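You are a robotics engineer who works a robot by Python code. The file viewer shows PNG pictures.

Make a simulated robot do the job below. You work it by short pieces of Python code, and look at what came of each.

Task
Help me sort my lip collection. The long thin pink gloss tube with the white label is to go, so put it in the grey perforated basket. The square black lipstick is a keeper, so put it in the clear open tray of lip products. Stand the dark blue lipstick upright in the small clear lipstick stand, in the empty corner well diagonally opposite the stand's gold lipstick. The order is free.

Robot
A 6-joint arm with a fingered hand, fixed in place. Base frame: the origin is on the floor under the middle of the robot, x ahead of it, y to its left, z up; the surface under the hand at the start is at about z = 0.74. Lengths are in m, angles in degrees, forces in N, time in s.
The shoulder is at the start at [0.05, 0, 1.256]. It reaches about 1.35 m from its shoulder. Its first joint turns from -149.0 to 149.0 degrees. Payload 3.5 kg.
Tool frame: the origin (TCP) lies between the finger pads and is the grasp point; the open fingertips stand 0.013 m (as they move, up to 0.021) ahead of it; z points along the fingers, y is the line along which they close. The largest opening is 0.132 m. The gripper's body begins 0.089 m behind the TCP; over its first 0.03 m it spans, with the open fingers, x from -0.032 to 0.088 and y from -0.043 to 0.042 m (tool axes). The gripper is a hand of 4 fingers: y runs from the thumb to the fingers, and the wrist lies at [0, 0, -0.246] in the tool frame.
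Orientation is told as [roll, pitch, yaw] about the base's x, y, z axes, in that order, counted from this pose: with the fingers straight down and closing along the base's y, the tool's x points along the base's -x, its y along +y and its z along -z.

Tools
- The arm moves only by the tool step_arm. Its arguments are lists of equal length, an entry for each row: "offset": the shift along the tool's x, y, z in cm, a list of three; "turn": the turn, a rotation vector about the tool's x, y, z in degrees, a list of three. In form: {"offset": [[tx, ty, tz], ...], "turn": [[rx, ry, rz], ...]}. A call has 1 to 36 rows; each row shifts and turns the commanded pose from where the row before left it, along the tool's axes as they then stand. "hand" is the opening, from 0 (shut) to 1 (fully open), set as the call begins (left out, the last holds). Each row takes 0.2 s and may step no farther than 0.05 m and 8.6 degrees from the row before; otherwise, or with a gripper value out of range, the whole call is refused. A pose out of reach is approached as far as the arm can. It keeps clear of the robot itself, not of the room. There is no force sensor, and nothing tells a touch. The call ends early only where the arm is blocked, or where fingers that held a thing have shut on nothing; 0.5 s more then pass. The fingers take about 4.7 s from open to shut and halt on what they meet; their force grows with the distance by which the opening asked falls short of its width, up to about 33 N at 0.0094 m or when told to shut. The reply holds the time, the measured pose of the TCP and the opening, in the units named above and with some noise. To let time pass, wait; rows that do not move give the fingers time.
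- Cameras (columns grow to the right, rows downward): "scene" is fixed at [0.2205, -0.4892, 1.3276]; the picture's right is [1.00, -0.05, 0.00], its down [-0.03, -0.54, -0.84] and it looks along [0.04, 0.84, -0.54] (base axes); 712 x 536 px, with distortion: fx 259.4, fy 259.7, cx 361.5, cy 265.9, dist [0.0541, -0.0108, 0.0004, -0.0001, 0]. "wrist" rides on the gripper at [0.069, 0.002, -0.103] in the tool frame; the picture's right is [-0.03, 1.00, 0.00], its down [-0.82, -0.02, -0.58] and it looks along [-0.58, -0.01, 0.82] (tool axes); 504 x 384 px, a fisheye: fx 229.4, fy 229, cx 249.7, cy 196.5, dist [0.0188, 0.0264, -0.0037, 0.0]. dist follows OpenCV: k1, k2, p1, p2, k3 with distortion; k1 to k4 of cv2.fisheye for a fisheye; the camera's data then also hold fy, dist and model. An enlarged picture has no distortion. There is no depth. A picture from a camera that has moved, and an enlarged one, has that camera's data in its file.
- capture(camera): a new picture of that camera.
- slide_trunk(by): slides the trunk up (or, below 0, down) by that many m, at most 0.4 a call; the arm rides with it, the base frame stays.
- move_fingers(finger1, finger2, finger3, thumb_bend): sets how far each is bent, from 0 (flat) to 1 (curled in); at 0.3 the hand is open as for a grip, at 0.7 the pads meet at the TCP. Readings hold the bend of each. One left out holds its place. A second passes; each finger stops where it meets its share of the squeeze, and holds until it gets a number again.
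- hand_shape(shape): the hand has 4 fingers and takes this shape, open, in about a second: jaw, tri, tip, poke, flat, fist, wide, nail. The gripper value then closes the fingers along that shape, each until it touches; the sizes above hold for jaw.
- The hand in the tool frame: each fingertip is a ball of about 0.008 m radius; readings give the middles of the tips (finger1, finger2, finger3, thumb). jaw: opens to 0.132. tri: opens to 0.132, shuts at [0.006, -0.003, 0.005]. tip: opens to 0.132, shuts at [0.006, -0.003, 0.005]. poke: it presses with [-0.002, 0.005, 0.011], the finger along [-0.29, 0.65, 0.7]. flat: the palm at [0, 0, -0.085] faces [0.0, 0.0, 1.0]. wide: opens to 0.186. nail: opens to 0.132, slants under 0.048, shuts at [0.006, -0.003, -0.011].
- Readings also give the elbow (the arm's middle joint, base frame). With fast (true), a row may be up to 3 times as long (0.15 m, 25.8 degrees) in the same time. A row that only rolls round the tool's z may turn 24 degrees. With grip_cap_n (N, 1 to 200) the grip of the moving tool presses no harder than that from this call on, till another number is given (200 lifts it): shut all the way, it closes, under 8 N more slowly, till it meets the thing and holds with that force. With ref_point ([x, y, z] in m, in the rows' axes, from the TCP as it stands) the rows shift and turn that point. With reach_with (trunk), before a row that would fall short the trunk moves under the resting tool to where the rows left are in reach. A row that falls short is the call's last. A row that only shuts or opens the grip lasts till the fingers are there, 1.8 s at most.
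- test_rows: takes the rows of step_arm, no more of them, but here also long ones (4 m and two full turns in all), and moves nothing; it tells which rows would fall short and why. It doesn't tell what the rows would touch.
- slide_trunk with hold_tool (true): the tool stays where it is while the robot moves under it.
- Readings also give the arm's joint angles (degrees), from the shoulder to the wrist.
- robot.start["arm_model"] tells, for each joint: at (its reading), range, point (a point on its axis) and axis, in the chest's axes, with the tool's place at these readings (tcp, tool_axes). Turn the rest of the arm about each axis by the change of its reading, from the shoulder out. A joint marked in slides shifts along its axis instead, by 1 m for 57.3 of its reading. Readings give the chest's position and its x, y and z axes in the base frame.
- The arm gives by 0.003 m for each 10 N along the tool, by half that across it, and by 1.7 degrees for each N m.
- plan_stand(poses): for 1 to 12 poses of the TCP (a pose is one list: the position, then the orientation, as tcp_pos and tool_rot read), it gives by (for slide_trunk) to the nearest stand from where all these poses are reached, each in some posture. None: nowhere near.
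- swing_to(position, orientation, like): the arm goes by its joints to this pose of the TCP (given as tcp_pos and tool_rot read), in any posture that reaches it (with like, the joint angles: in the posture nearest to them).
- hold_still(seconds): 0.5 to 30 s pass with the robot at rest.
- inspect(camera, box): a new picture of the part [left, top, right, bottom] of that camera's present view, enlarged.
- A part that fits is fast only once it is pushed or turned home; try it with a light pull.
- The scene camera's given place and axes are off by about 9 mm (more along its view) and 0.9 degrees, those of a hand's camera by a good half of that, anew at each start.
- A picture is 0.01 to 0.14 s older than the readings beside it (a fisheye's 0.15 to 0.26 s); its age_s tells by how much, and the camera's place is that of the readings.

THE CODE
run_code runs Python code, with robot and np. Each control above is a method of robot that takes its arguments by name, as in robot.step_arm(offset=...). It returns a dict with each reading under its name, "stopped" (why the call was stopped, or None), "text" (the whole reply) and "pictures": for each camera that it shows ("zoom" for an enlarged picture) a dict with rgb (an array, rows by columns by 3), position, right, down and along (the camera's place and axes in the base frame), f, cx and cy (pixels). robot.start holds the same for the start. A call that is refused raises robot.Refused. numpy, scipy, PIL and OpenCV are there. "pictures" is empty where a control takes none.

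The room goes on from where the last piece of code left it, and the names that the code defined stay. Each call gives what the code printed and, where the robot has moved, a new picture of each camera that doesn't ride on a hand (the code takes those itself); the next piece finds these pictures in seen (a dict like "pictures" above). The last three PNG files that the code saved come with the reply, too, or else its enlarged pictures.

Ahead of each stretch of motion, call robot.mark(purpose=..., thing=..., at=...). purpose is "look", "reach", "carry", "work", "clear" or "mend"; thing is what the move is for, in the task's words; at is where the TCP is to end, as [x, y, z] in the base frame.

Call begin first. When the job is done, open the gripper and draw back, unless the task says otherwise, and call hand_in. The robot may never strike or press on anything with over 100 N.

Request:
begin()

```text
The code runs in /workdir/runs/start0.
clock: 0.0
tcp_pos: [0.1973, 0.6622, 1.01]
tool_rot: [0.0, 0.1, 0.1]
grip_width: 0.1317
shape: jaw
bend: [0.3, 0.3, 0.3, 0.3]
fingertips: [[0.0178, 0.0741, 0.0044], [-0.0178, 0.0732, 0.0054], [-0.0179, -0.0742, 0.0054], [0.0173, -0.0732, 0.0053]]
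joint angles: [-77.5, 0.0, 5.7, 5.7, 0.0, -90.0, -12.5]
elbow: [0.1755, 0.5662, 1.2572]
trunk travel left (down, up): [-0.921, 0.049]
chest position: [-0.0, -0.0006, 1.2567]
chest axes: [[1.0, 0.0, 0.0], [0.0, 1.0, 0.0], [0.0, 0.0, 1.0]]
at 0 s; pictures: scene
```

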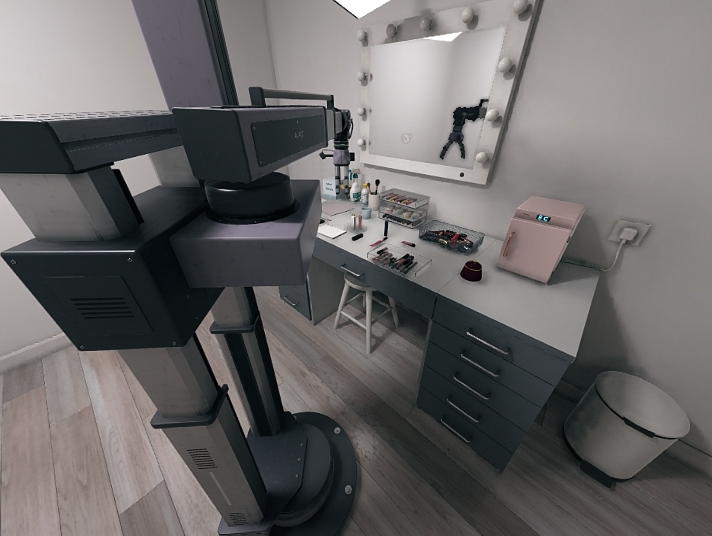

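```python
from PIL import Image
import json
print({k:(v if k not in('pictures',) else list(v)) for k,v in robot.start.items()})
r=robot.inspect(camera="scene",box=[310,170,500,300])
Image.fromarray(r['pictures']['zoom']['rgb']).save('z1.png')
print({k:v for k,v in r['pictures']['zoom'].items() if k!='rgb'}, r['pictures']['zoom']['rgb'].shape)
r=robot.capture(camera="wrist")
w0=r['pictures']['wrist']
print({k:v for k,v in w0.items() if k!='rgb'})
Image.fromarray(w0['rgb']).resize((1008,768),Image.LANCZOS).save('w0.png')
```

```text
{'stopped': None, 'text': 'clock: 0.0\ntcp_pos: [0.1973, 0.6622, 1.01]\ntool_rot: [0.0, 0.1, 0.1]\ngrip_width: 0.1317\nshape: jaw\nbend: [0.3, 0.3, 0.3, 0.3]\nfingertips: [[0.0178, 0.0741, 0.0044], [-0.0178, 0.0732, 0.0054], [-0.0179, -0.0742, 0.0054], [0.0173, -0.0732, 0.0053]]\njoint angles: [-77.5, 0.0, 5.7, 5.7, 0.0, -90.0, -12.5]\nelbow: [0.1755, 0.5662, 1.2572]\ntrunk travel left (down, up): [-0.921, 0.049]\nchest position: [-0.0, -0.0006, 1.2567]\nchest axes: [[1.0, 0.0, 0.0], [0.0, 1.0, 0.0], [0.0, 0.0, 1.0]]', 'clock': 0.0, 'tcp_pos': [0.1973, 0.6622, 1.01], 'tool_rot': [0.0, 0.1, 0.1], 'grip_width': 0.1317, 'shape': 'jaw', 'bend': [0.3, 0.3, 0.3, 0.3], 'fingertips': [[0.0178, 0.0741, 0.0044], [-0.0178, 0.0732, 0.0054], [-0.0179, -0.0742, 0.0054], [0.0173, -0.0732, 0.0053]], 'joint angles': [-77.5, 0.0, 5.7, 5.7, 0.0, -90.0, -12.5], 'elbow': [0.1755, 0.5662, 1.2572], 'trunk travel left (down, up)': [-0.921, 0.049], 'chest position': [-0.0, -0.0006, 1.2567], 'chest axes': [[1.0, 0.0, 0.0], [0.0, 1.0, 0.0], [0.0, 0.0, 1.0]], 'pictures': ['scene', 'wrist'], 'arm_model': {'at': [-77.49, 0.0, 5.72, 5.72, 0.0, -90.0, -12.5], 'range': [[-147.0, 147.0], [0.0, 0.0], [0.0, 18.0], [0.0, 18.0], [-164.0, 164.0], [-115.0, 115.0], [-172.0, 172.0]],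 'point': [[0.05, 0.0, -0.11], [0.05, 0.0, 0.0], [0.1496, 0.4489, 0.0], [0.1755, 0.5658, 0.0], [0.1755, 0.5658, 0.0], [0.1972, 0.6635, 0.0], [0.1972, 0.6635, -0.065]], 'axis': [[0.0, 0.0, -1.0], [0.0, 0.0, 0.0], [0.2165, 0.9763, 0.0], [0.2165, 0.9763, 0.0], [0.2165, 0.9763, 0.0], [0.9763, -0.2165, 0.0], [0.0, 0.0, -1.0]], 'slides': [False, False, True, True, False, False, False], 'tcp': [0.1972, 0.6635, -0.2463], 'tool_axes': [[-1.0, 0.0001, 0.0], [0.0001, 1.0, 0.0], [0.0, 0.0, -1.0]]}}
{'position': array([ 0.2205, -0.4892,  1.3276]), 'right': array([ 0.9988, -0.0489,  0.    ]), 'down': array([-0.0262, -0.5353, -0.8443]), 'along': array([ 0.0413,  0.8433, -0.5359]), 'f': 983.1, 'cx': 194.7, 'cy': 385.1, 'age_s': 0.036} (539, 712, 3)
{'position': array([0.1287, 0.6654, 1.1114]), 'right': array([ 2.420e-02,  9.997e-01, -9.000e-04]), 'down': array([ 0.8152, -0.0192,  0.5788]), 'along': array([ 0.5786, -0.0148, -0.8154]), 'f': 229.4, 'cx': 249.7, 'cy': 196.5, 'fy': 229.0, 'dist': array([ 0.0188,  0.0264, -0.0037,  0.    ]), 'model': 'fisheye', 'age_s': 0.184}
at 0 s; pictures: z1.png, w0.png
```

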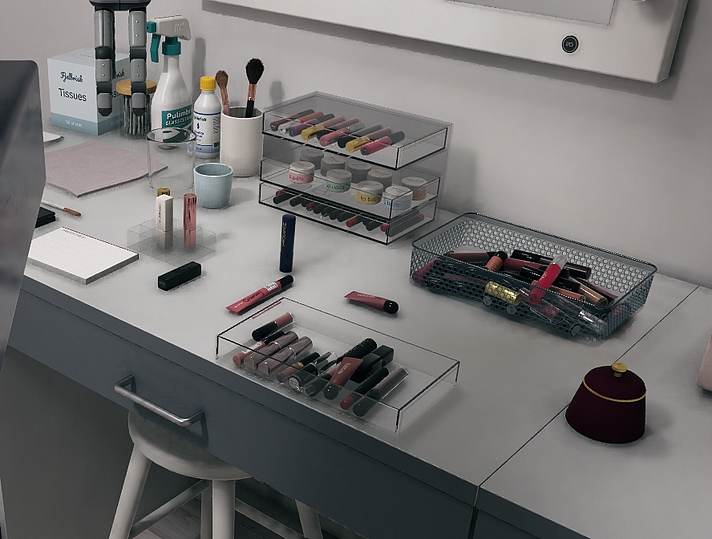

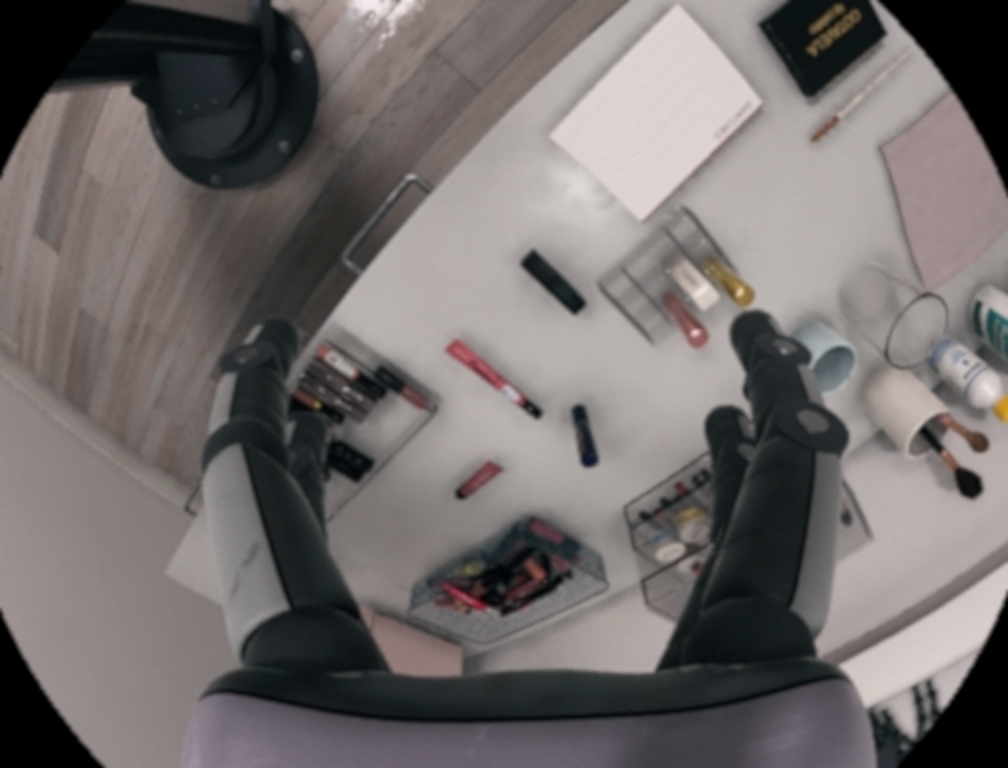

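```python
def zoom(cam,box,name=None):
    r=robot.inspect(camera=cam,box=box)
    p=r['pictures']['zoom']
    if name: Image.fromarray(p['rgb']).save(name)
    return p
s1=zoom('scene',[338,210,394,252],'s1.png')
s2=zoom('scene',[362,220,442,280],'s2.png')
wz1=zoom('wrist',[280,90,400,182],'wz1.png')
for p in (s1,s2,wz1): print({k:v for k,v in p.items() if k!='rgb'},p['rgb'].shape)
```

```text
{'position': array([ 0.2205, -0.4892,  1.3276]), 'right': array([ 0.9988, -0.0489,  0.    ]), 'down': array([-0.0262, -0.5353, -0.8443]), 'along': array([ 0.0413,  0.8433, -0.5359]), 'f': 3301.9, 'cx': 298.4, 'cy': 712.2, 'age_s': 0.036} (539, 712, 3)
{'position': array([ 0.2205, -0.4892,  1.3276]), 'right': array([ 0.9988, -0.0489,  0.    ]), 'down': array([-0.0262, -0.5353, -0.8443]), 'along': array([ 0.0413,  0.8433, -0.5359]), 'f': 2319.7, 'cx': -4.3, 'cy': 411.1, 'age_s': 0.036} (539, 712, 3)
{'position': array([0.1287, 0.6654, 1.1114]), 'right': array([ 2.420e-02,  9.997e-01, -9.000e-04]), 'down': array([ 0.8152, -0.0192,  0.5788]), 'along': array([ 0.5786, -0.0148, -0.8154]), 'f': 735.7, 'cx': -98.2, 'cy': 489.1, 'age_s': 0.184} (504, 504, 3)
at 0 s; pictures: s1.png, s2.png, wz1.png
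```

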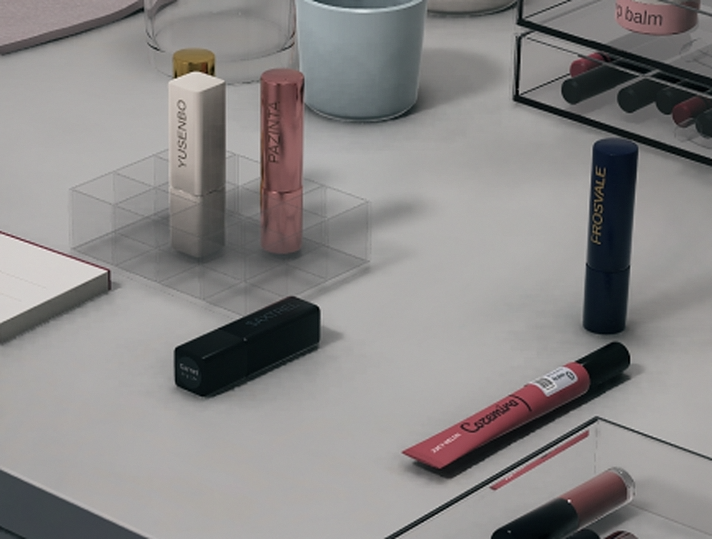

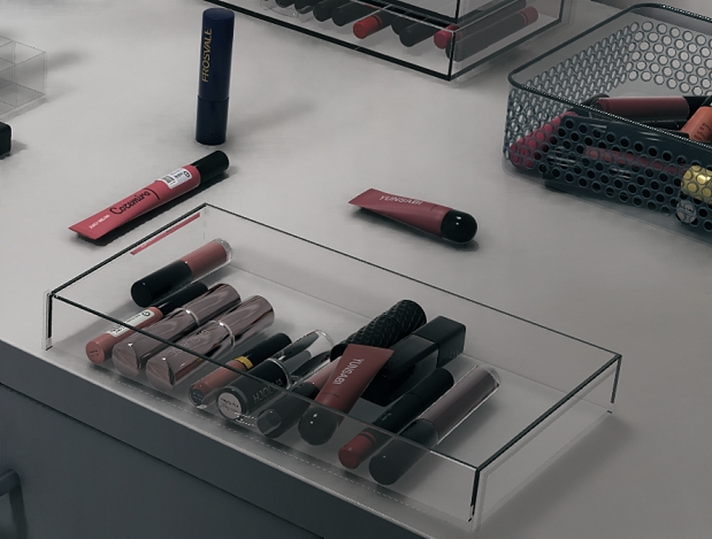

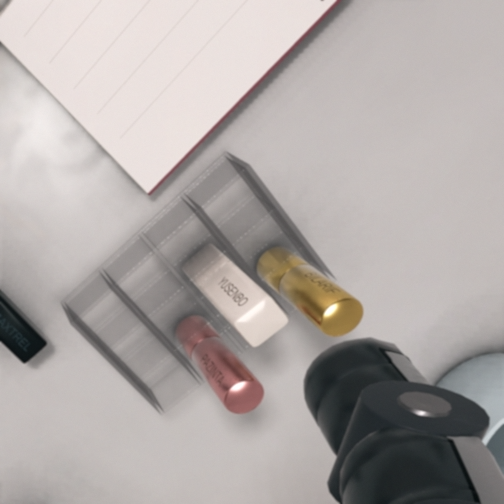

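```python
def up(p,name,k=2):
    im=Image.fromarray(p['rgb']); im.resize((im.width*k,im.height*k),Image.LANCZOS).save(name)
wz2=zoom('wrist',[294,96,380,182]); up(wz2,'wz2.png')
wz3=zoom('wrist',[210,115,330,245]); up(wz3,'wz3.png')
s3=zoom('scene',[340,212,372,236]); up(s3,'s3.png')
for p in (wz2,wz3,s3): print({k:v for k,v in p.items() if k!='rgb'},p['rgb'].shape)
```

```text
{'position': array([0.1287, 0.6654, 1.1114]), 'right': array([ 2.420e-02,  9.997e-01, -9.000e-04]), 'down': array([ 0.8152, -0.0192,  0.5788]), 'along': array([ 0.5786, -0.0148, -0.8154]), 'f': 1049.2, 'cx': -205.3, 'cy': 559.2, 'age_s': 0.184} (504, 504, 3)
{'position': array([0.1287, 0.6654, 1.1114]), 'right': array([ 2.420e-02,  9.997e-01, -9.000e-04]), 'down': array([ 0.8152, -0.0192,  0.5788]), 'along': array([ 0.5786, -0.0148, -0.8154]), 'f': 826.5, 'cx': 170.1, 'cy': 319.0, 'age_s': 0.184} (504, 504, 3)
{'position': array([ 0.2205, -0.4892,  1.3276]), 'right': array([ 0.9988, -0.0489,  0.    ]), 'down': array([-0.0262, -0.5353, -0.8443]), 'along': array([ 0.0413,  0.8433, -0.5359]), 'f': 4313.3, 'cx': 447.0, 'cy': 964.0, 'age_s': 0.036} (539, 712, 3)
at 0 s; pictures: wz2.png, wz3.png, s3.png
```

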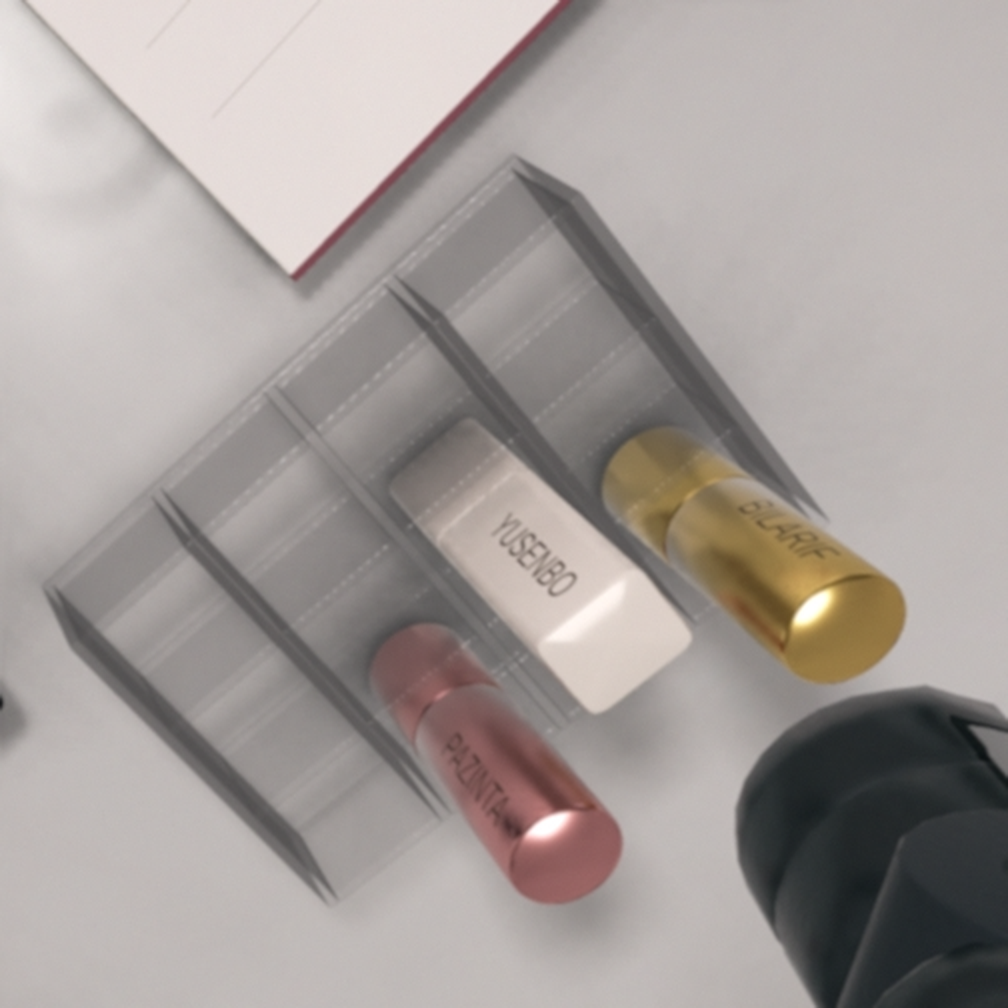

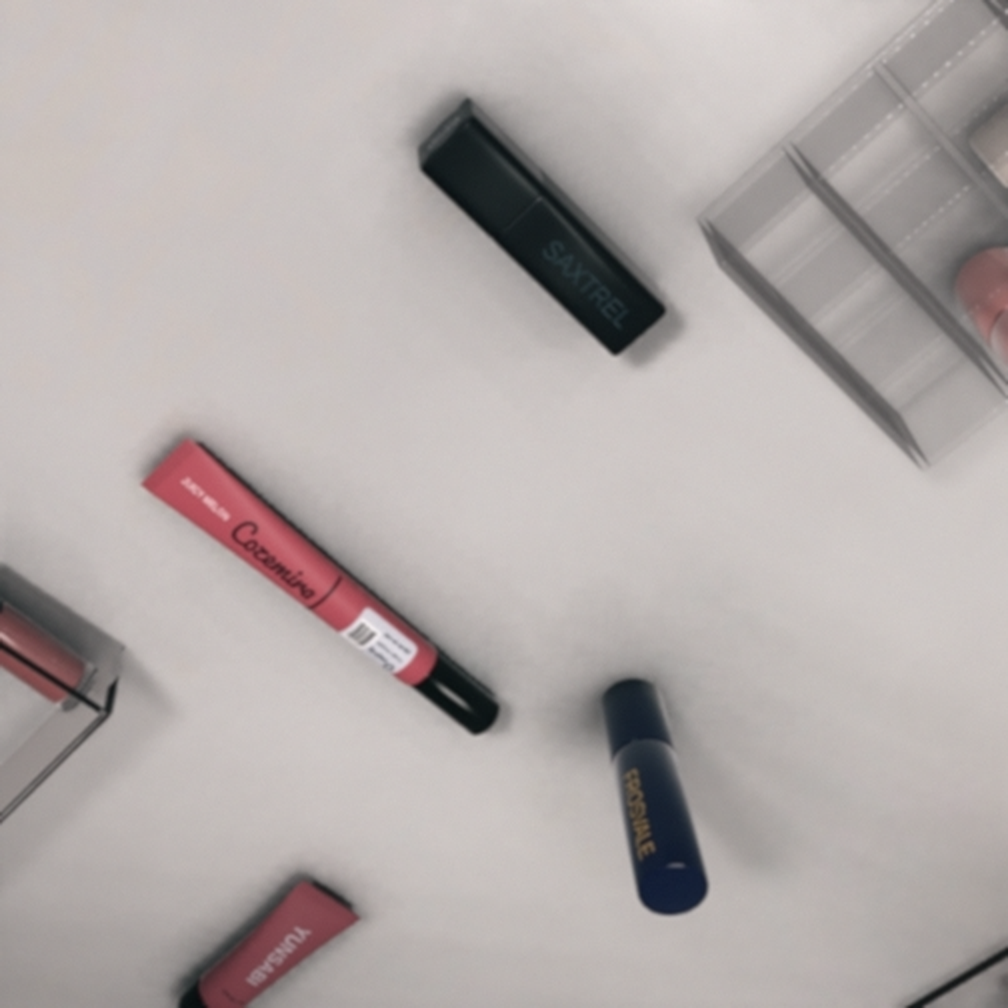

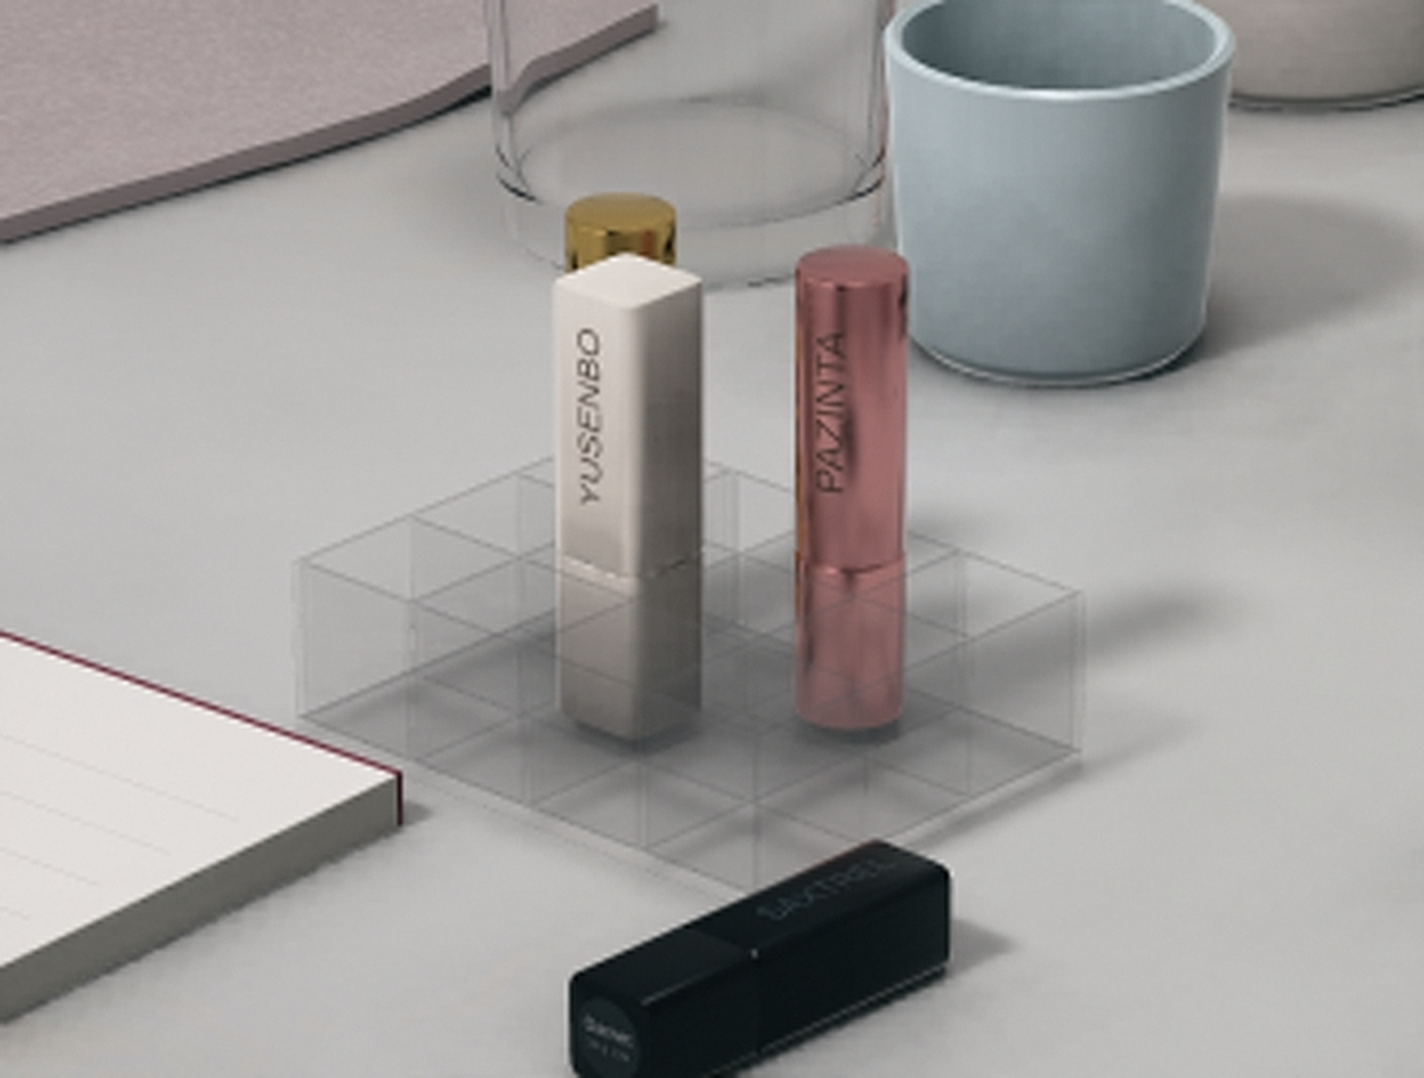

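```python
import cv2
from scipy.spatial.transform import Rotation as Rot
from scipy.optimize import least_squares
np.set_printoptions(precision=4,suppress=True,linewidth=150)
def ray(p,u,v,k=1):
    u=(u+0.5)/k-0.5; v=(v+0.5)/k-0.5
    if p.get('model')=='fisheye':
        K=np.array([[p['f'],0,p['cx']],[0,p['fy'],p['cy']],[0,0,1]])
        x,y=cv2.fisheye.undistortPoints(np.array([[[u,v]]],float),K,np.array(p['dist'],float))[0,0]
    elif 'dist' in p:
        K=np.array([[p['f'],0,p['cx']],[0,p['fy'],p['cy']],[0,0,1]])
        x,y=cv2.undistortPoints(np.array([[[u,v]]],float),K,np.array(p['dist'],float))[0,0]
    else:
        x=(u-p['cx'])/p['f']; y=(v-p['cy'])/p['f']
    d=p['right']*x+p['down']*y+p['along']
    return np.array(p['position']),d/np.linalg.norm(d)
def onz(p,u,v,z,k=1):
    o,d=ray(p,u,v,k); return o+d*(z-o[2])/d[2]
def tri(*rays):
    A=np.zeros((3,3));b=np.zeros(3)
    for o,d in rays:
        M=np.eye(3)-np.outer(d,d);A+=M;b+=M@o
    X=np.linalg.solve(A,b)
    return X,[round(float(np.linalg.norm((np.eye(3)-np.outer(d,d))@(X-o))),4) for o,d in rays]
def proj(p,X,k=1):
    d=np.array(X)-p['position']; z=d@p['along']
    u=p['f']*(d@p['right'])/z+p['cx']; v=p['f']*(d@p['down'])/z+p['cy']
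    return np.array([(u+.5)*k-.5,(v+.5)*k-.5])
pairs={
'gold top':((wz2,848,628,2),(s3,621,211,2)),
'pink top':((wz2,566,856,2),(s3,852,265,2)),
'white top':((wz2,618,640,2),(s3,628,279,2)),
'blue top':((wz3,673,888,2),(s1,615,146,1)),
'gloss tail a':((wz3,143,485,2),(s1,440,469,1)),
'gloss tail b':((wz3,190,438,2),(s1,402,452,1)),
'pad corner':((wz2,294,275,2),(s3,399,772,2)),
'stand FL bottom':((wz2,515,155,2),(s3,298,722,2)),
'stand BR top':((wz2,333,906,2),(s3,1084,591,2)),
'stand FL top':((wz2,580,195,2),(s3,295,560,2)),
'black top far r':((wz3,617,353,2),(s1,320,307,1)),
'black top near r':((wz3,421,166,2),(s1,201,362,1)),
}
for n,(a,b) in pairs.items():
    print(n,*tri(ray(*a),ray(*b)))
```

```text
gold top [0.247  0.8459 0.815 ] [0.0066, 0.0066]
pink top [0.2825 0.8117 0.8187] [0.0062, 0.0062]
white top [0.2474 0.8118 0.8167] [0.0066, 0.0066]
blue top [0.4101 0.7383 0.8151] [0.0044, 0.0044]
gloss tail a [0.3337 0.6082 0.7412] [0.007, 0.007]
gloss tail b [0.3203 0.6214 0.7417] [0.0069, 0.0069]
pad corner [0.2107 0.7778 0.7468] [0.0079, 0.0079]
stand FL bottom [0.1943 0.8129 0.7398] [0.0081, 0.0081]
stand BR top [0.3192 0.7966 0.7687] [0.0064, 0.0064]
stand FL top [0.1946 0.8124 0.7686] [0.008, 0.008]
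black top far r [0.2943 0.7247 0.7536] [0.0065, 0.0065]
black top near r [0.247  0.6784 0.7528] [0.0081, 0.0081]
at 0 s; pictures: none, as the robot has not moved
```

```python
print(robot.test_rows(offset=[[0,0,2]]*13,turn=[[0,0,0]]*13)['text'])
print(robot.test_rows(offset=[[-3,0,0]]*13,turn=[[0,0,0]]*13)['text'])
print(robot.plan_stand(poses=[[0.27,0.70,0.755,0,0,45]])['text'])
print(robot.plan_stand(poses=[[0.27,0.70,0.755,0,0,45],[0.27,0.70,0.85,0,0,45],[0.42,0.52,0.78,0,0,45]])['text'])
print(robot.plan_stand(poses=[[0.65,0.68,0.83,0,0,45]])['text'])
s4=zoom('scene',[412,210,492,270]); up(s4,'s4.png')
wz4=zoom('wrist',[195,230,315,340]); up(wz4,'wz4.png')
wz5=zoom('wrist',[110,155,230,275]); up(wz5,'wz5.png')
```

```text
would fall short: row 1, 2, 3, 4, 5, 6, 7, 8, 9, 10, 11, 12, 13 (row 1: the arm can't take that pose from this posture; short by 0.02 m and 0.0 degrees; no clear posture reaches the last pose from here; with reach_with the robot looks for a place from which the rows are in reach)
fingertips at the last pose, as now bent (base frame): [[0.179, 0.737, 0.744], [0.215, 0.737, 0.744], [0.215, 0.589, 0.744], [0.179, 0.589, 0.744]]
every row is in reach
fingertips at the last pose, as now bent (base frame): [[0.569, 0.737, 1.004], [0.605, 0.737, 1.004], [0.605, 0.589, 1.004], [0.569, 0.589, 1.004]]
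by: None
by: None
by: None
at 0 s; pictures: scene, s4.png, wz4.png, wz5.png
```

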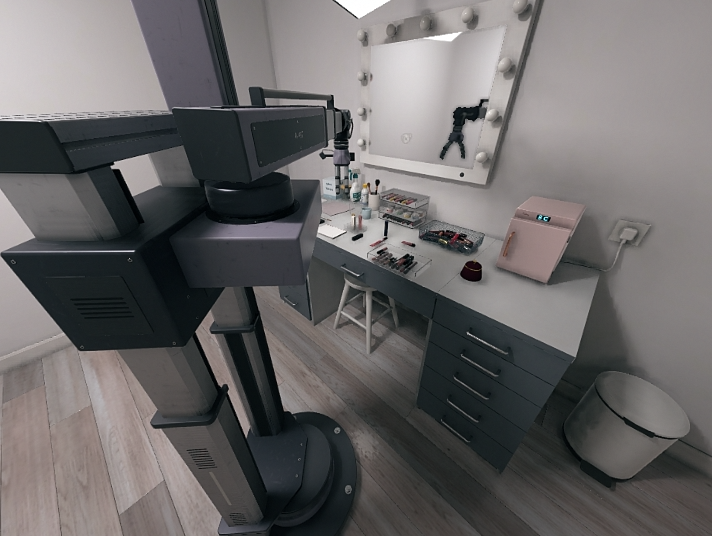

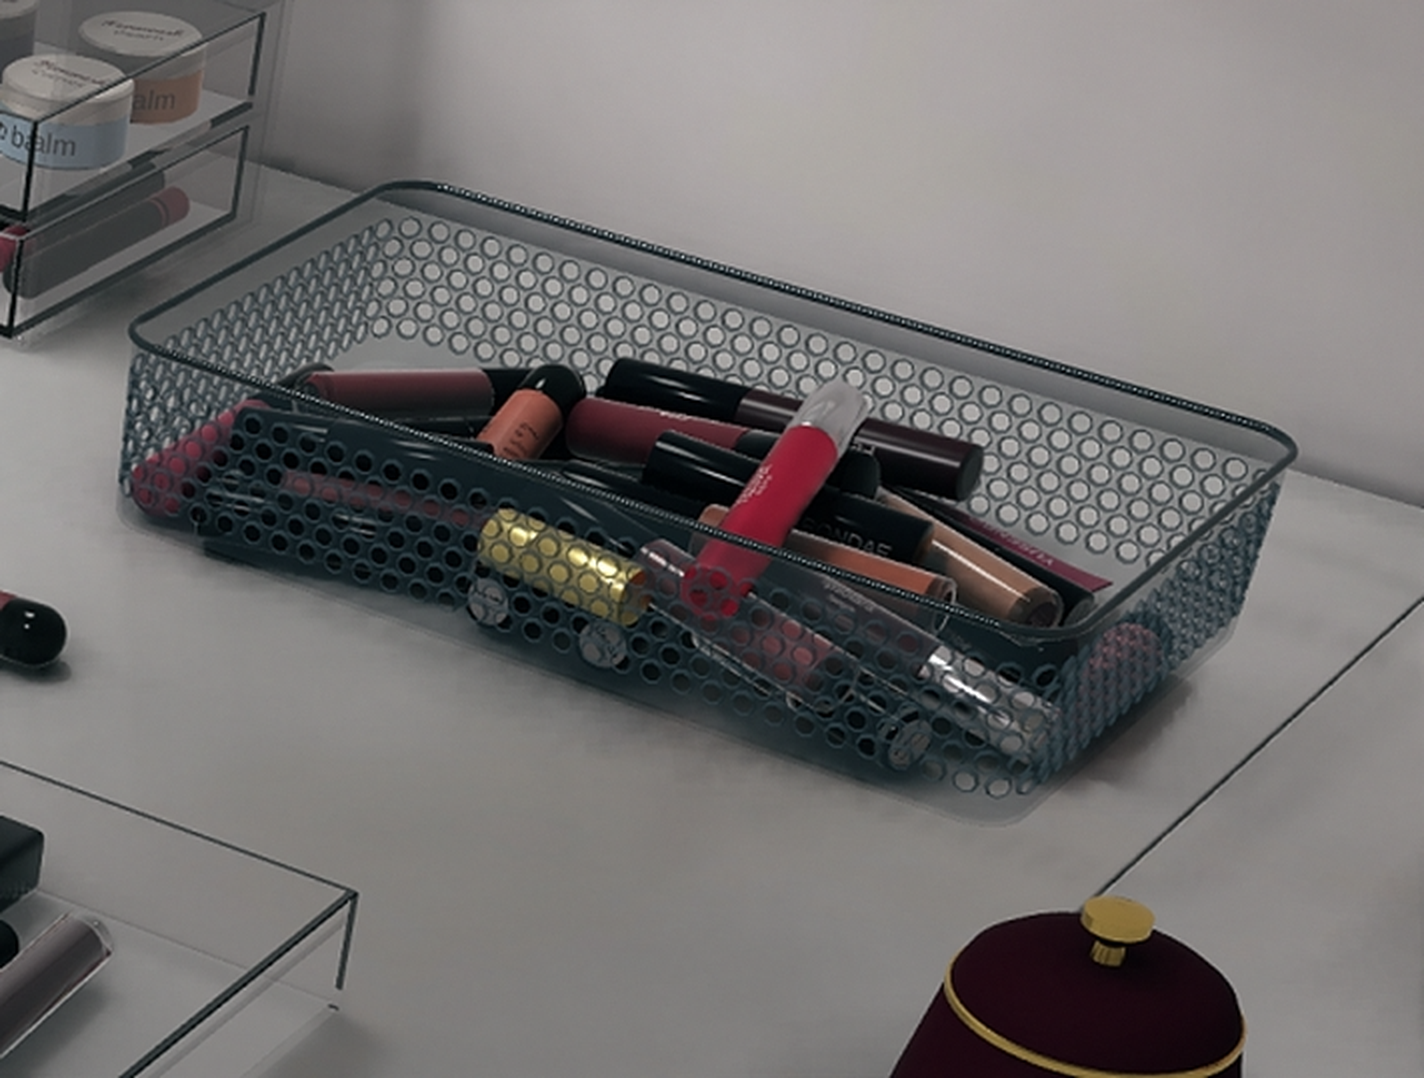

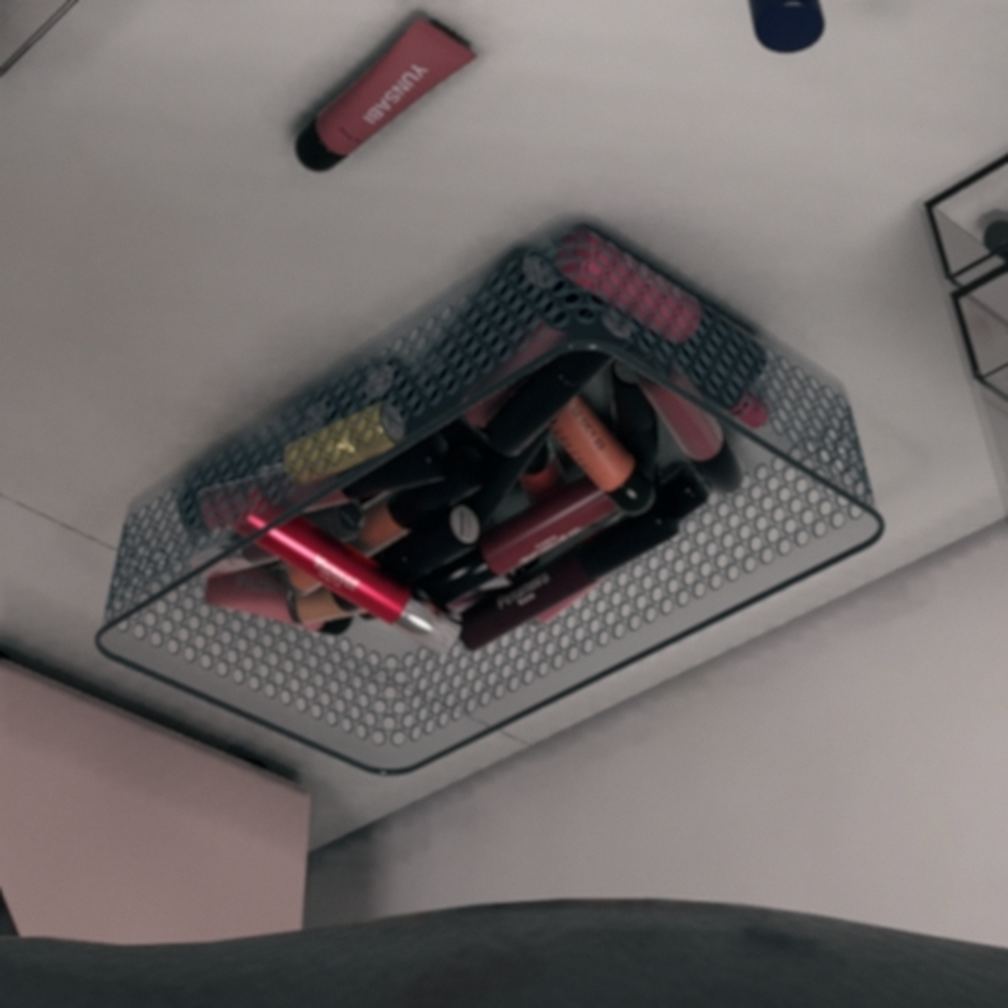

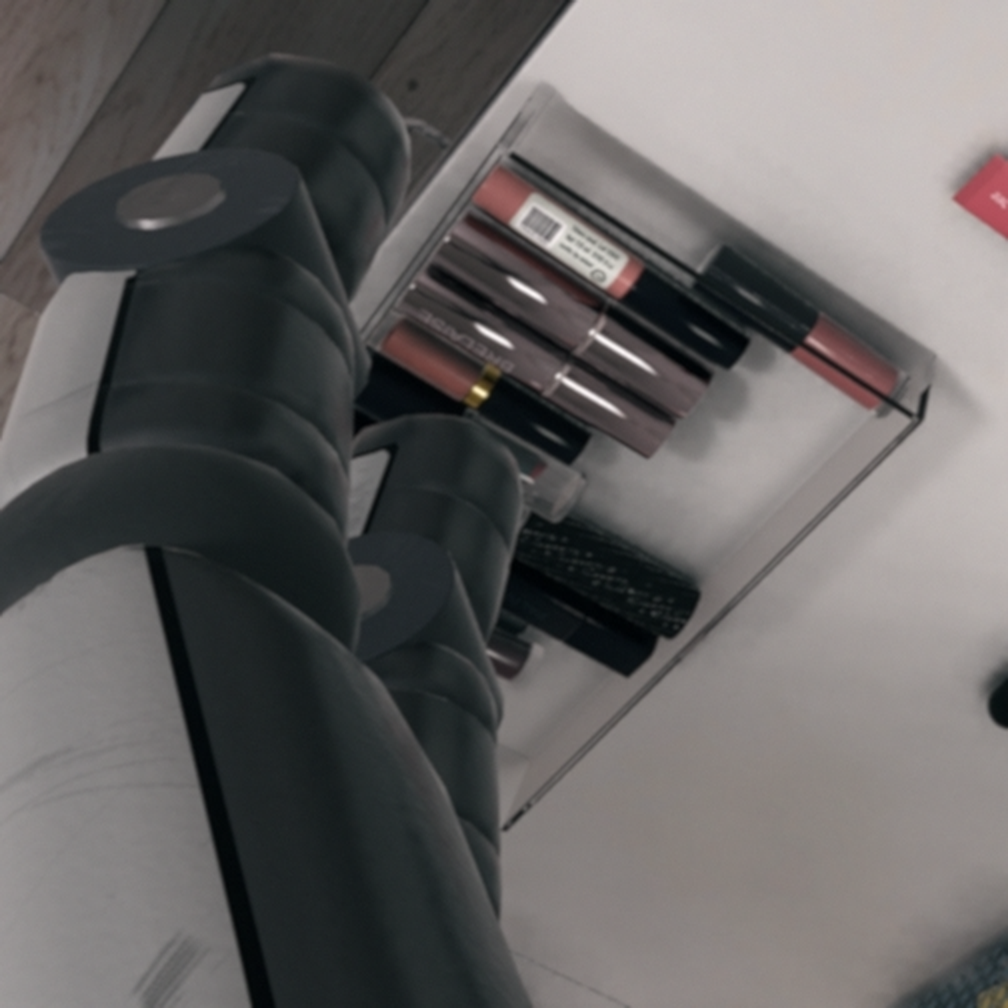

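```python
pairs.update({
'tray BL top':((wz5,921,420,2),(s2,206,204,1)),
'tray BR top':((wz5,503,830,2),(s2,621,354,1)),
'tray FL top':((wz5,508,152,2),(s2,50,293,1)),
'basket FL':((wz4,588,343,2),(s4,131,333,2)),
'basket BL':((wz4,882,527,2),(s4,405,183,2)),
'basket BR':((wz4,388,773,2),(s4,1297,448,2)),
'basket FR':((wz4,98,641,2),(s4,1050,635,2)),
'yunsabi tail a':((wz4,478,54,2),(s2,371,189,1)),
'yunsabi tail b':((wz4,421,14,2),(s2,348,202,1)),
'drawer corner':((wz4,927,205,2),(s2,448,80,1)),
})
# fit a correction of the scene camera only
def corr(p,x):
    R=Rot.from_rotvec(x[:3]).as_matrix()
    q=dict(p); q['position']=p['position']+x[3:6]
    for k in('right','down','along'): q[k]=R@p[k]
    return q
def res(x):
    out=[]
    for n,(a,b) in pairs.items():
        o1,d1=ray(corr(a[0],x[6:12]),*a[1:]); o2,d2=ray(corr(b[0],x[:6]),*b[1:])
        nn=np.cross(d1,d2); nn/=np.linalg.norm(nn)
        out.append((o1-o2)@nn/(0.003 if 'basket' in n else 0.0007))
    out+=list(x[:3]/np.radians(0.55))+list(x[3:6]/0.006)+list(x[6:9]/np.radians(0.3))+list(x[9:12]/0.003)
    return np.array(out)
sol=least_squares(res,np.zeros(12)); x=sol.x
print(np.degrees(x[:3]),x[3:6],np.degrees(x[6:9]),x[9:])
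P={}
for n,(a,b) in pairs.items():
    P[n],e=tri(ray(corr(a[0],x[6:]),*a[1:]),ray(corr(b[0],x[:6]),*b[1:])); print(n,P[n],e)
c=corr(wz3,x[6:])
for n,uv,z in [('blk1',(421,166),.758),('blk2',(468,118),.758),('blk3',(665,312),.758),('blk4',(617,353),.758),('cap end',(488,718),.746),('cap start',(427,668),.746),('ring',(325,592),.745),('tail',(166,461),.742)]:
    print(n,onz(c,*uv,z,2))
print(robot.test_rows(offset=[[0,0,0.2]]*13,turn=[[0,0,0]]*13)['text'])
```

```text
[ 0.1781 -0.5526 -0.1917] [ 0.0068 -0.0005 -0.0093] [-0.5275  0.0631 -0.2826] [-0.0017  0.0001  0.0023]
gold top [0.2576 0.8524 0.8044] [0.0, 0.0]
pink top [0.2938 0.8164 0.8089] [0.0001, 0.0001]
white top [0.2578 0.8166 0.8067] [0.0001, 0.0001]
blue top [0.4228 0.738  0.8081] [0.0002, 0.0002]
gloss tail a [0.3435 0.6032 0.7358] [0.0003, 0.0003]
gloss tail b [0.3301 0.6168 0.736 ] [0.0001, 0.0001]
pad corner [0.2196 0.7787 0.7387] [0.0002, 0.0002]
stand FL bottom [0.2031 0.8147 0.7315] [0.0002, 0.0002]
stand BR top [0.3306 0.7988 0.7599] [0.0, 0.0]
stand FL top [0.2035 0.8151 0.7599] [0.0001, 0.0001]
black top far r [0.3045 0.7237 0.746 ] [0.0005, 0.0005]
black top near r [0.2561 0.6761 0.746 ] [0.0005, 0.0005]
tray BL top [0.3995 0.5913 0.7623] [0.0002, 0.0002]
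tray BR top [0.5738 0.4277 0.764 ] [0.0004, 0.0004]
tray FL top [0.3114 0.4979 0.7633] [0.0006, 0.0006]
basket FL [0.5815 0.6907 0.787 ] [0.0001, 0.0001]
basket BL [0.6899 0.7972 0.7865] [0.0002, 0.0002]
basket BR [0.8765 0.6105 0.7862] [0.0007, 0.0007]
basket FR [0.7648 0.5043 0.7874] [0.0002, 0.0002]
yunsabi tail a [0.5023 0.6572 0.7364] [0.0001, 0.0001]
yunsabi tail b [0.4855 0.6399 0.7367] [0.0008, 0.0008]
drawer corner [0.5799 0.81   0.7334] [0.0007, 0.0007]
blk1 [0.2523 0.6758 0.758 ]
blk2 [0.2421 0.686  0.758 ]
blk3 [0.2881 0.7321 0.758 ]
blk4 [0.2982 0.7217 0.758 ]
cap end [0.4157 0.6949 0.746 ]
cap start [0.3978 0.6777 0.746 ]
ring [0.3727 0.6504 0.745 ]
tail [0.3334 0.6109 0.742 ]
would fall short: row 2, 4, 6, 8, 10, 12 (row 2: the arm can't take that pose from this posture; short by 0.004 m and 0.0 degrees; no clear posture reaches the last pose from here; with reach_with the robot looks for a place from which the rows are in reach)
fingertips at the last pose, as now bent (base frame): [[0.179, 0.737, 0.978], [0.215, 0.737, 0.978], [0.215, 0.589, 0.978], [0.179, 0.589, 0.978]]
at 0 s; pictures: scene
```

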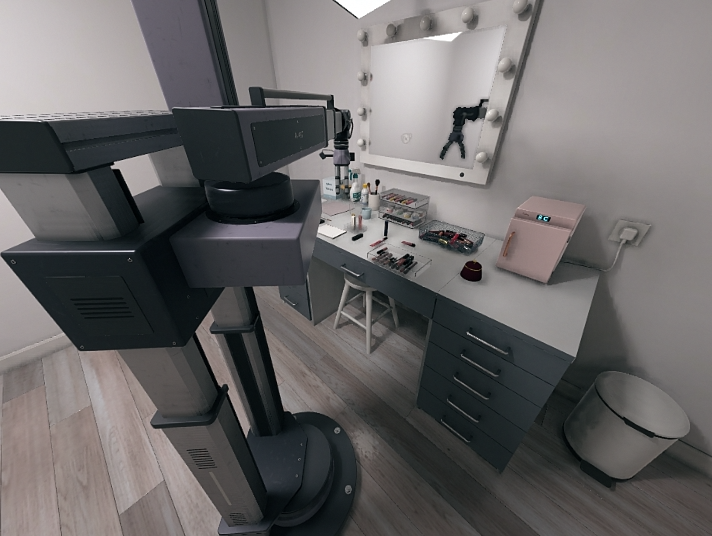

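```python
R0=np.array([[-1,0,0],[0,1,0],[0,0,-1.]])
def Rof(rpy): return Rot.from_euler('xyz',rpy,degrees=True).as_matrix()@R0
state=dict(robot.start)
def show(r):
    global state
    if 'tcp_pos' in r: state=r
    print({k:r.get(k) for k in('stopped','clock','tcp_pos','tool_rot','grip_width','bend','fingertips','joint angles','chest position')})
def rows_for(poses,p0,Rs):
    off=[];tr=[];p=np.array(p0,float);R=Rs
    for q,Q in poses:
        off.append((R.T@(q-p)*100).tolist()); tr.append(np.degrees(Rot.from_matrix(R.T@Q).as_rotvec()).tolist()); p=q;R=Q
    return off,tr
def line(p0,Ra,p1,Rb,step=0.03,astep=7.0,nmin=1):
    p0=np.array(p0,float);p1=np.array(p1,float)
    rv=Rot.from_matrix(Ra.T@Rb).as_rotvec()
    n=max(nmin,int(np.ceil(1.5*max(np.linalg.norm(p1-p0)/step,np.degrees(np.linalg.norm(rv))/astep))))
    t=np.arange(1,n+1)/n; s=3*t**2-2*t**3
    return [(p0+(p1-p0)*a,Ra@Rot.from_rotvec(rv*a).as_matrix()) for a in s]
p0=np.array([0.1972,0.6629,1.0103]);Ra=Rof([0,0,0])
poses=line(p0,Ra,[0.271,0.704,0.90],Rof([0,0,45]),astep=8)
off,tr=rows_for(poses,p0,Ra)
robot.mark(purpose="reach",thing="square black lipstick",at=[0.271,0.704,0.757])
r=robot.step_arm(offset=off,turn=tr,hand=0.35)
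print(r['text']); state=r
```

```text
clock: 0.7
tcp_pos: [0.1992, 0.6634, 1.0082]
tool_rot: [-0.1, 0.0, 0.5]
grip_width: 0.1079
shape: jaw
bend: [0.4, 0.4, 0.4, 0.36]
fingertips: [[0.0176, 0.0578, 0.0042], [-0.0185, 0.0578, 0.0047], [-0.0178, -0.0577, 0.0051], [0.0178, -0.0587, 0.0049]]
joint angles: [-77.4, 0.0, 5.7, 5.7, 0.0, -90.0, -13.1]
elbow: [0.1764, 0.5676, 1.2565]
out of reach, approached as far as the arm can: row 1 (row 1: the arm can't take that pose from this posture; short by 0.005 m and 1.0 degrees)
joints allow a turn about the tool's z of: [180.0, -160.0]
trunk travel left (down, up): [-0.921, 0.049]
chest position: [-0.0, -0.0006, 1.2567]
chest axes: [[1.0, 0.0, 0.0], [0.0, 1.0, 0.0], [0.0, 0.0, 1.0]]
at 1 s; pictures: scene
```

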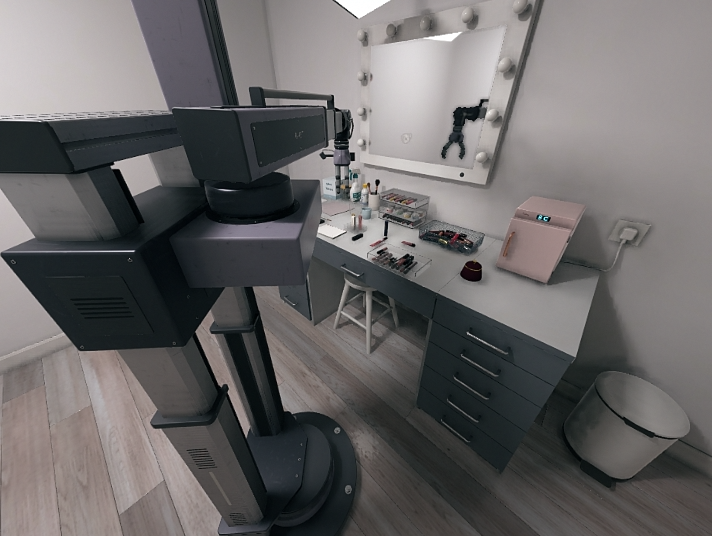

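```python
AM=robot.start['arm_model']
def fk(r):
    q=np.array(r['joint angles'],float); T=np.eye(4)
    for i in range(7):
        d=q[i]-AM['at'][i]; ax=np.array(AM['axis'][i],float); pt=np.array(AM['point'][i]); M=np.eye(4)
        if AM['slides'][i]: M[:3,3]=ax*d/57.3
        elif np.linalg.norm(ax)>0:
            R=Rot.from_rotvec(ax/np.linalg.norm(ax)*np.radians(d)).as_matrix(); M[:3,:3]=R; M[:3,3]=pt-R@pt
        T=T@M
    return T[:3,:3]@np.array(AM['tcp'])+T[:3,3]+np.array(r['chest position'])
print(fk(robot.start),fk(state))
cmd=dict(xy=np.array([0.1990,0.6638]),yaw=0.5)
def flat(path,hand=None,step=0.04,astep=8,**kw):
    """path: list of (x,y,yaw) rows"""
    global state
    p0=np.r_[cmd['xy'],0];Ra=Rof([0,0,cmd['yaw']])
    off,tr=rows_for([(np.array([a,b,0.]),Rof([0,0,c])) for a,b,c in path],p0,Ra)
    if hand is not None: kw['hand']=hand
    r=robot.step_arm(offset=off,turn=tr,**kw)
    cmd['xy']=np.array(path[-1][:2],float);cmd['yaw']=path[-1][2]
    show(r)
    for l in r['text'].split('\n'):
        if 'reach' in l or 'block' in l or 'short' in l: print('!!',l)
    return r
def goto(x,y,yaw,hand=None,step=0.04,astep=8.3,nmin=1,**kw):
    a=np.r_[cmd['xy'],cmd['yaw']];b=np.array([x,y,yaw],float)
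    n=max(nmin,int(np.ceil(1.5*max(np.linalg.norm((b-a)[:2])/step,abs(b[2]-a[2])/astep))))
    t=np.arange(1,n+1)/n; s=3*t**2-2*t**3
    return flat([a+(b-a)*u for u in s],hand,**kw)
def trunk(by):
    r=robot.slide_trunk(by=float(by)); show(r); return r
def tcpz(): return state['chest position'][2]-0.2463
def wrist(name=None):
    r=robot.capture(camera='wrist'); p=r['pictures']['wrist']; p['state']=dict(state); p['cmd']=(cmd['xy'].copy(),cmd['yaw'])
    if name: up(p,name)
    return p
goto(0.271,0.704,45)
r=trunk(-0.15); print(r['text'])
w1=wrist('w1.png')
print({k:v for k,v in w1.items() if k not in('rgb','state')})
```

```text
[0.1969 0.6622 1.0104] [0.1981 0.662  1.0104]
{'stopped': None, 'clock': 4.0, 'tcp_pos': [0.27, 0.7042, 1.0092], 'tool_rot': [0.0, 0.2, 44.9], 'grip_width': 0.046, 'bend': [0.57, 0.57, 0.57, 0.56], 'fingertips': [[0.0177, 0.0297, 0.0046], [-0.0175, 0.0309, 0.0058], [-0.0182, -0.0304, 0.005], [0.0183, -0.0308, 0.0054]], 'joint angles': [-72.7, 0.0, 7.4, 7.4, 0.1, -90.2, -62.2], 'chest position': [-0.0001, -0.0005, 1.2567]}
{'stopped': None, 'clock': 6.2, 'tcp_pos': [0.2689, 0.7039, 0.8579], 'tool_rot': [-0.1, 0.3, 44.8], 'grip_width': 0.046, 'bend': [0.57, 0.57, 0.57, 0.56], 'fingertips': [[0.0177, 0.0297, 0.0046], [-0.0175, 0.0309, 0.0058], [-0.0182, -0.0304, 0.005], [0.0183, -0.0308, 0.0054]], 'joint angles': [-72.7, 0.0, 7.4, 7.4, 0.0, -90.2, -62.1], 'chest position': [-0.0005, -0.0, 1.1051]}
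clock: 6.2
tcp_pos: [0.2689, 0.7039, 0.8579]
tool_rot: [-0.1, 0.3, 44.8]
grip_width: 0.046
shape: jaw
bend: [0.57, 0.57, 0.57, 0.56]
fingertips: [[0.0177, 0.0297, 0.0046], [-0.0175, 0.0309, 0.0058], [-0.0182, -0.0304, 0.005], [0.0183, -0.0308, 0.0054]]
joint angles: [-72.7, 0.0, 7.4, 7.4, 0.0, -90.2, -62.1]
elbow: [0.2407, 0.609, 1.1046]
trunk travel left (down, up): [-0.771, 0.199]
chest position: [-0.0005, -0.0, 1.1051]
chest axes: [[1.0, 0.0, 0.0], [0.0, 1.0, -0.0001], [0.0, 0.0001, 1.0]]
{'position': array([0.22  , 0.6572, 0.9617]), 'right': array([-0.6865,  0.7271, -0.0019]), 'down': array([0.5944, 0.5627, 0.5745]), 'along': array([ 0.4188,  0.3932, -0.8185]), 'f': 229.4, 'cx': 249.7, 'cy': 196.5, 'fy': 229.0, 'dist': array([ 0.0188,  0.0264, -0.0037,  0.    ]), 'model': 'fisheye', 'age_s': 0.201, 'cmd': (array([0.271, 0.704]), np.float64(45.0))}
at 6 s; pictures: scene, w1.png
```

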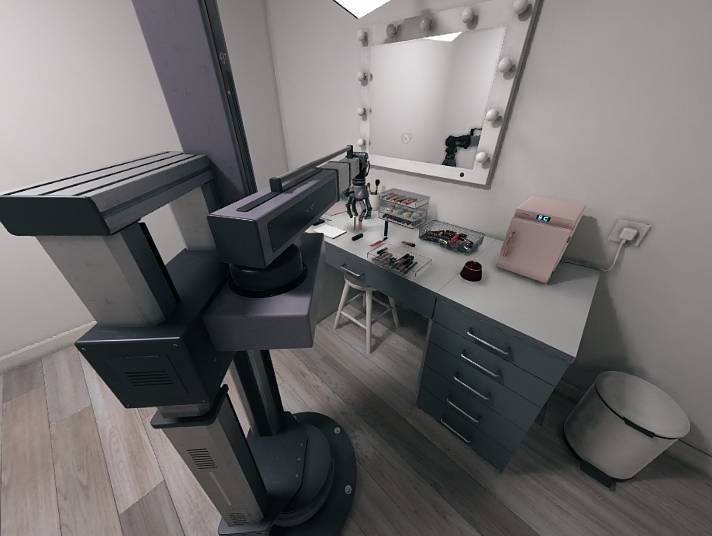

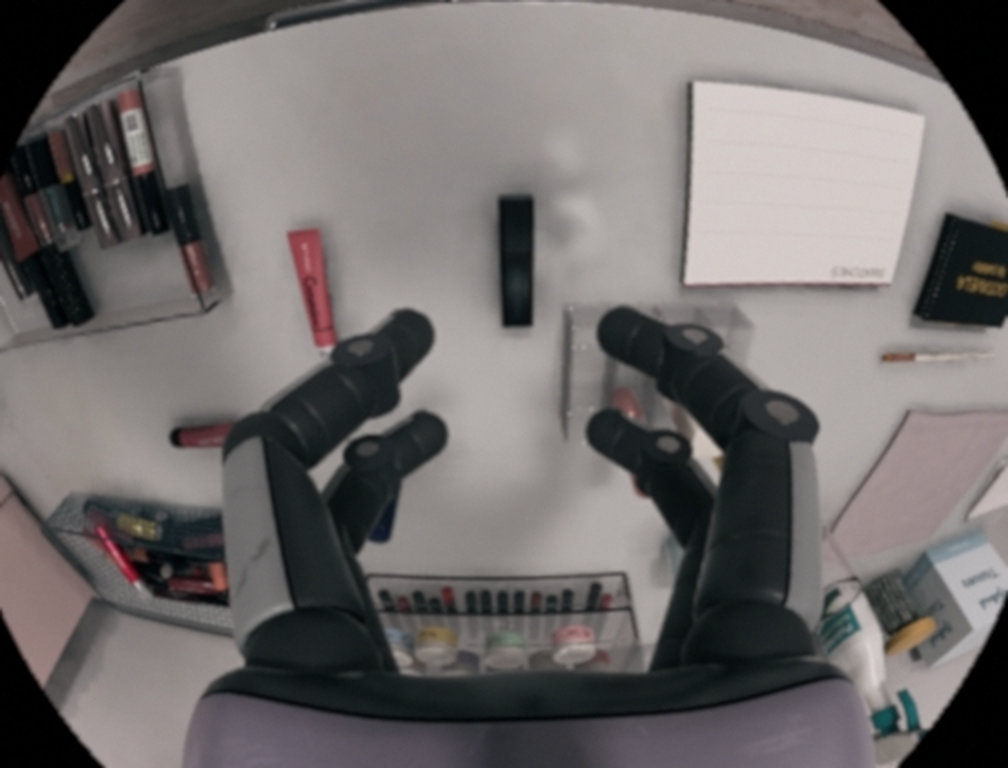

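```python
a1=zoom('wrist',[215,85,385,255]); up(a1,'a1.png')
a2=zoom('wrist',[70,90,190,210]); up(a2,'a2.png')
a3=zoom('scene',[335,175,395,245]); up(a3,'a3.png')
```

```text
at 6 s; pictures: a1.png, a2.png, a3.png
```

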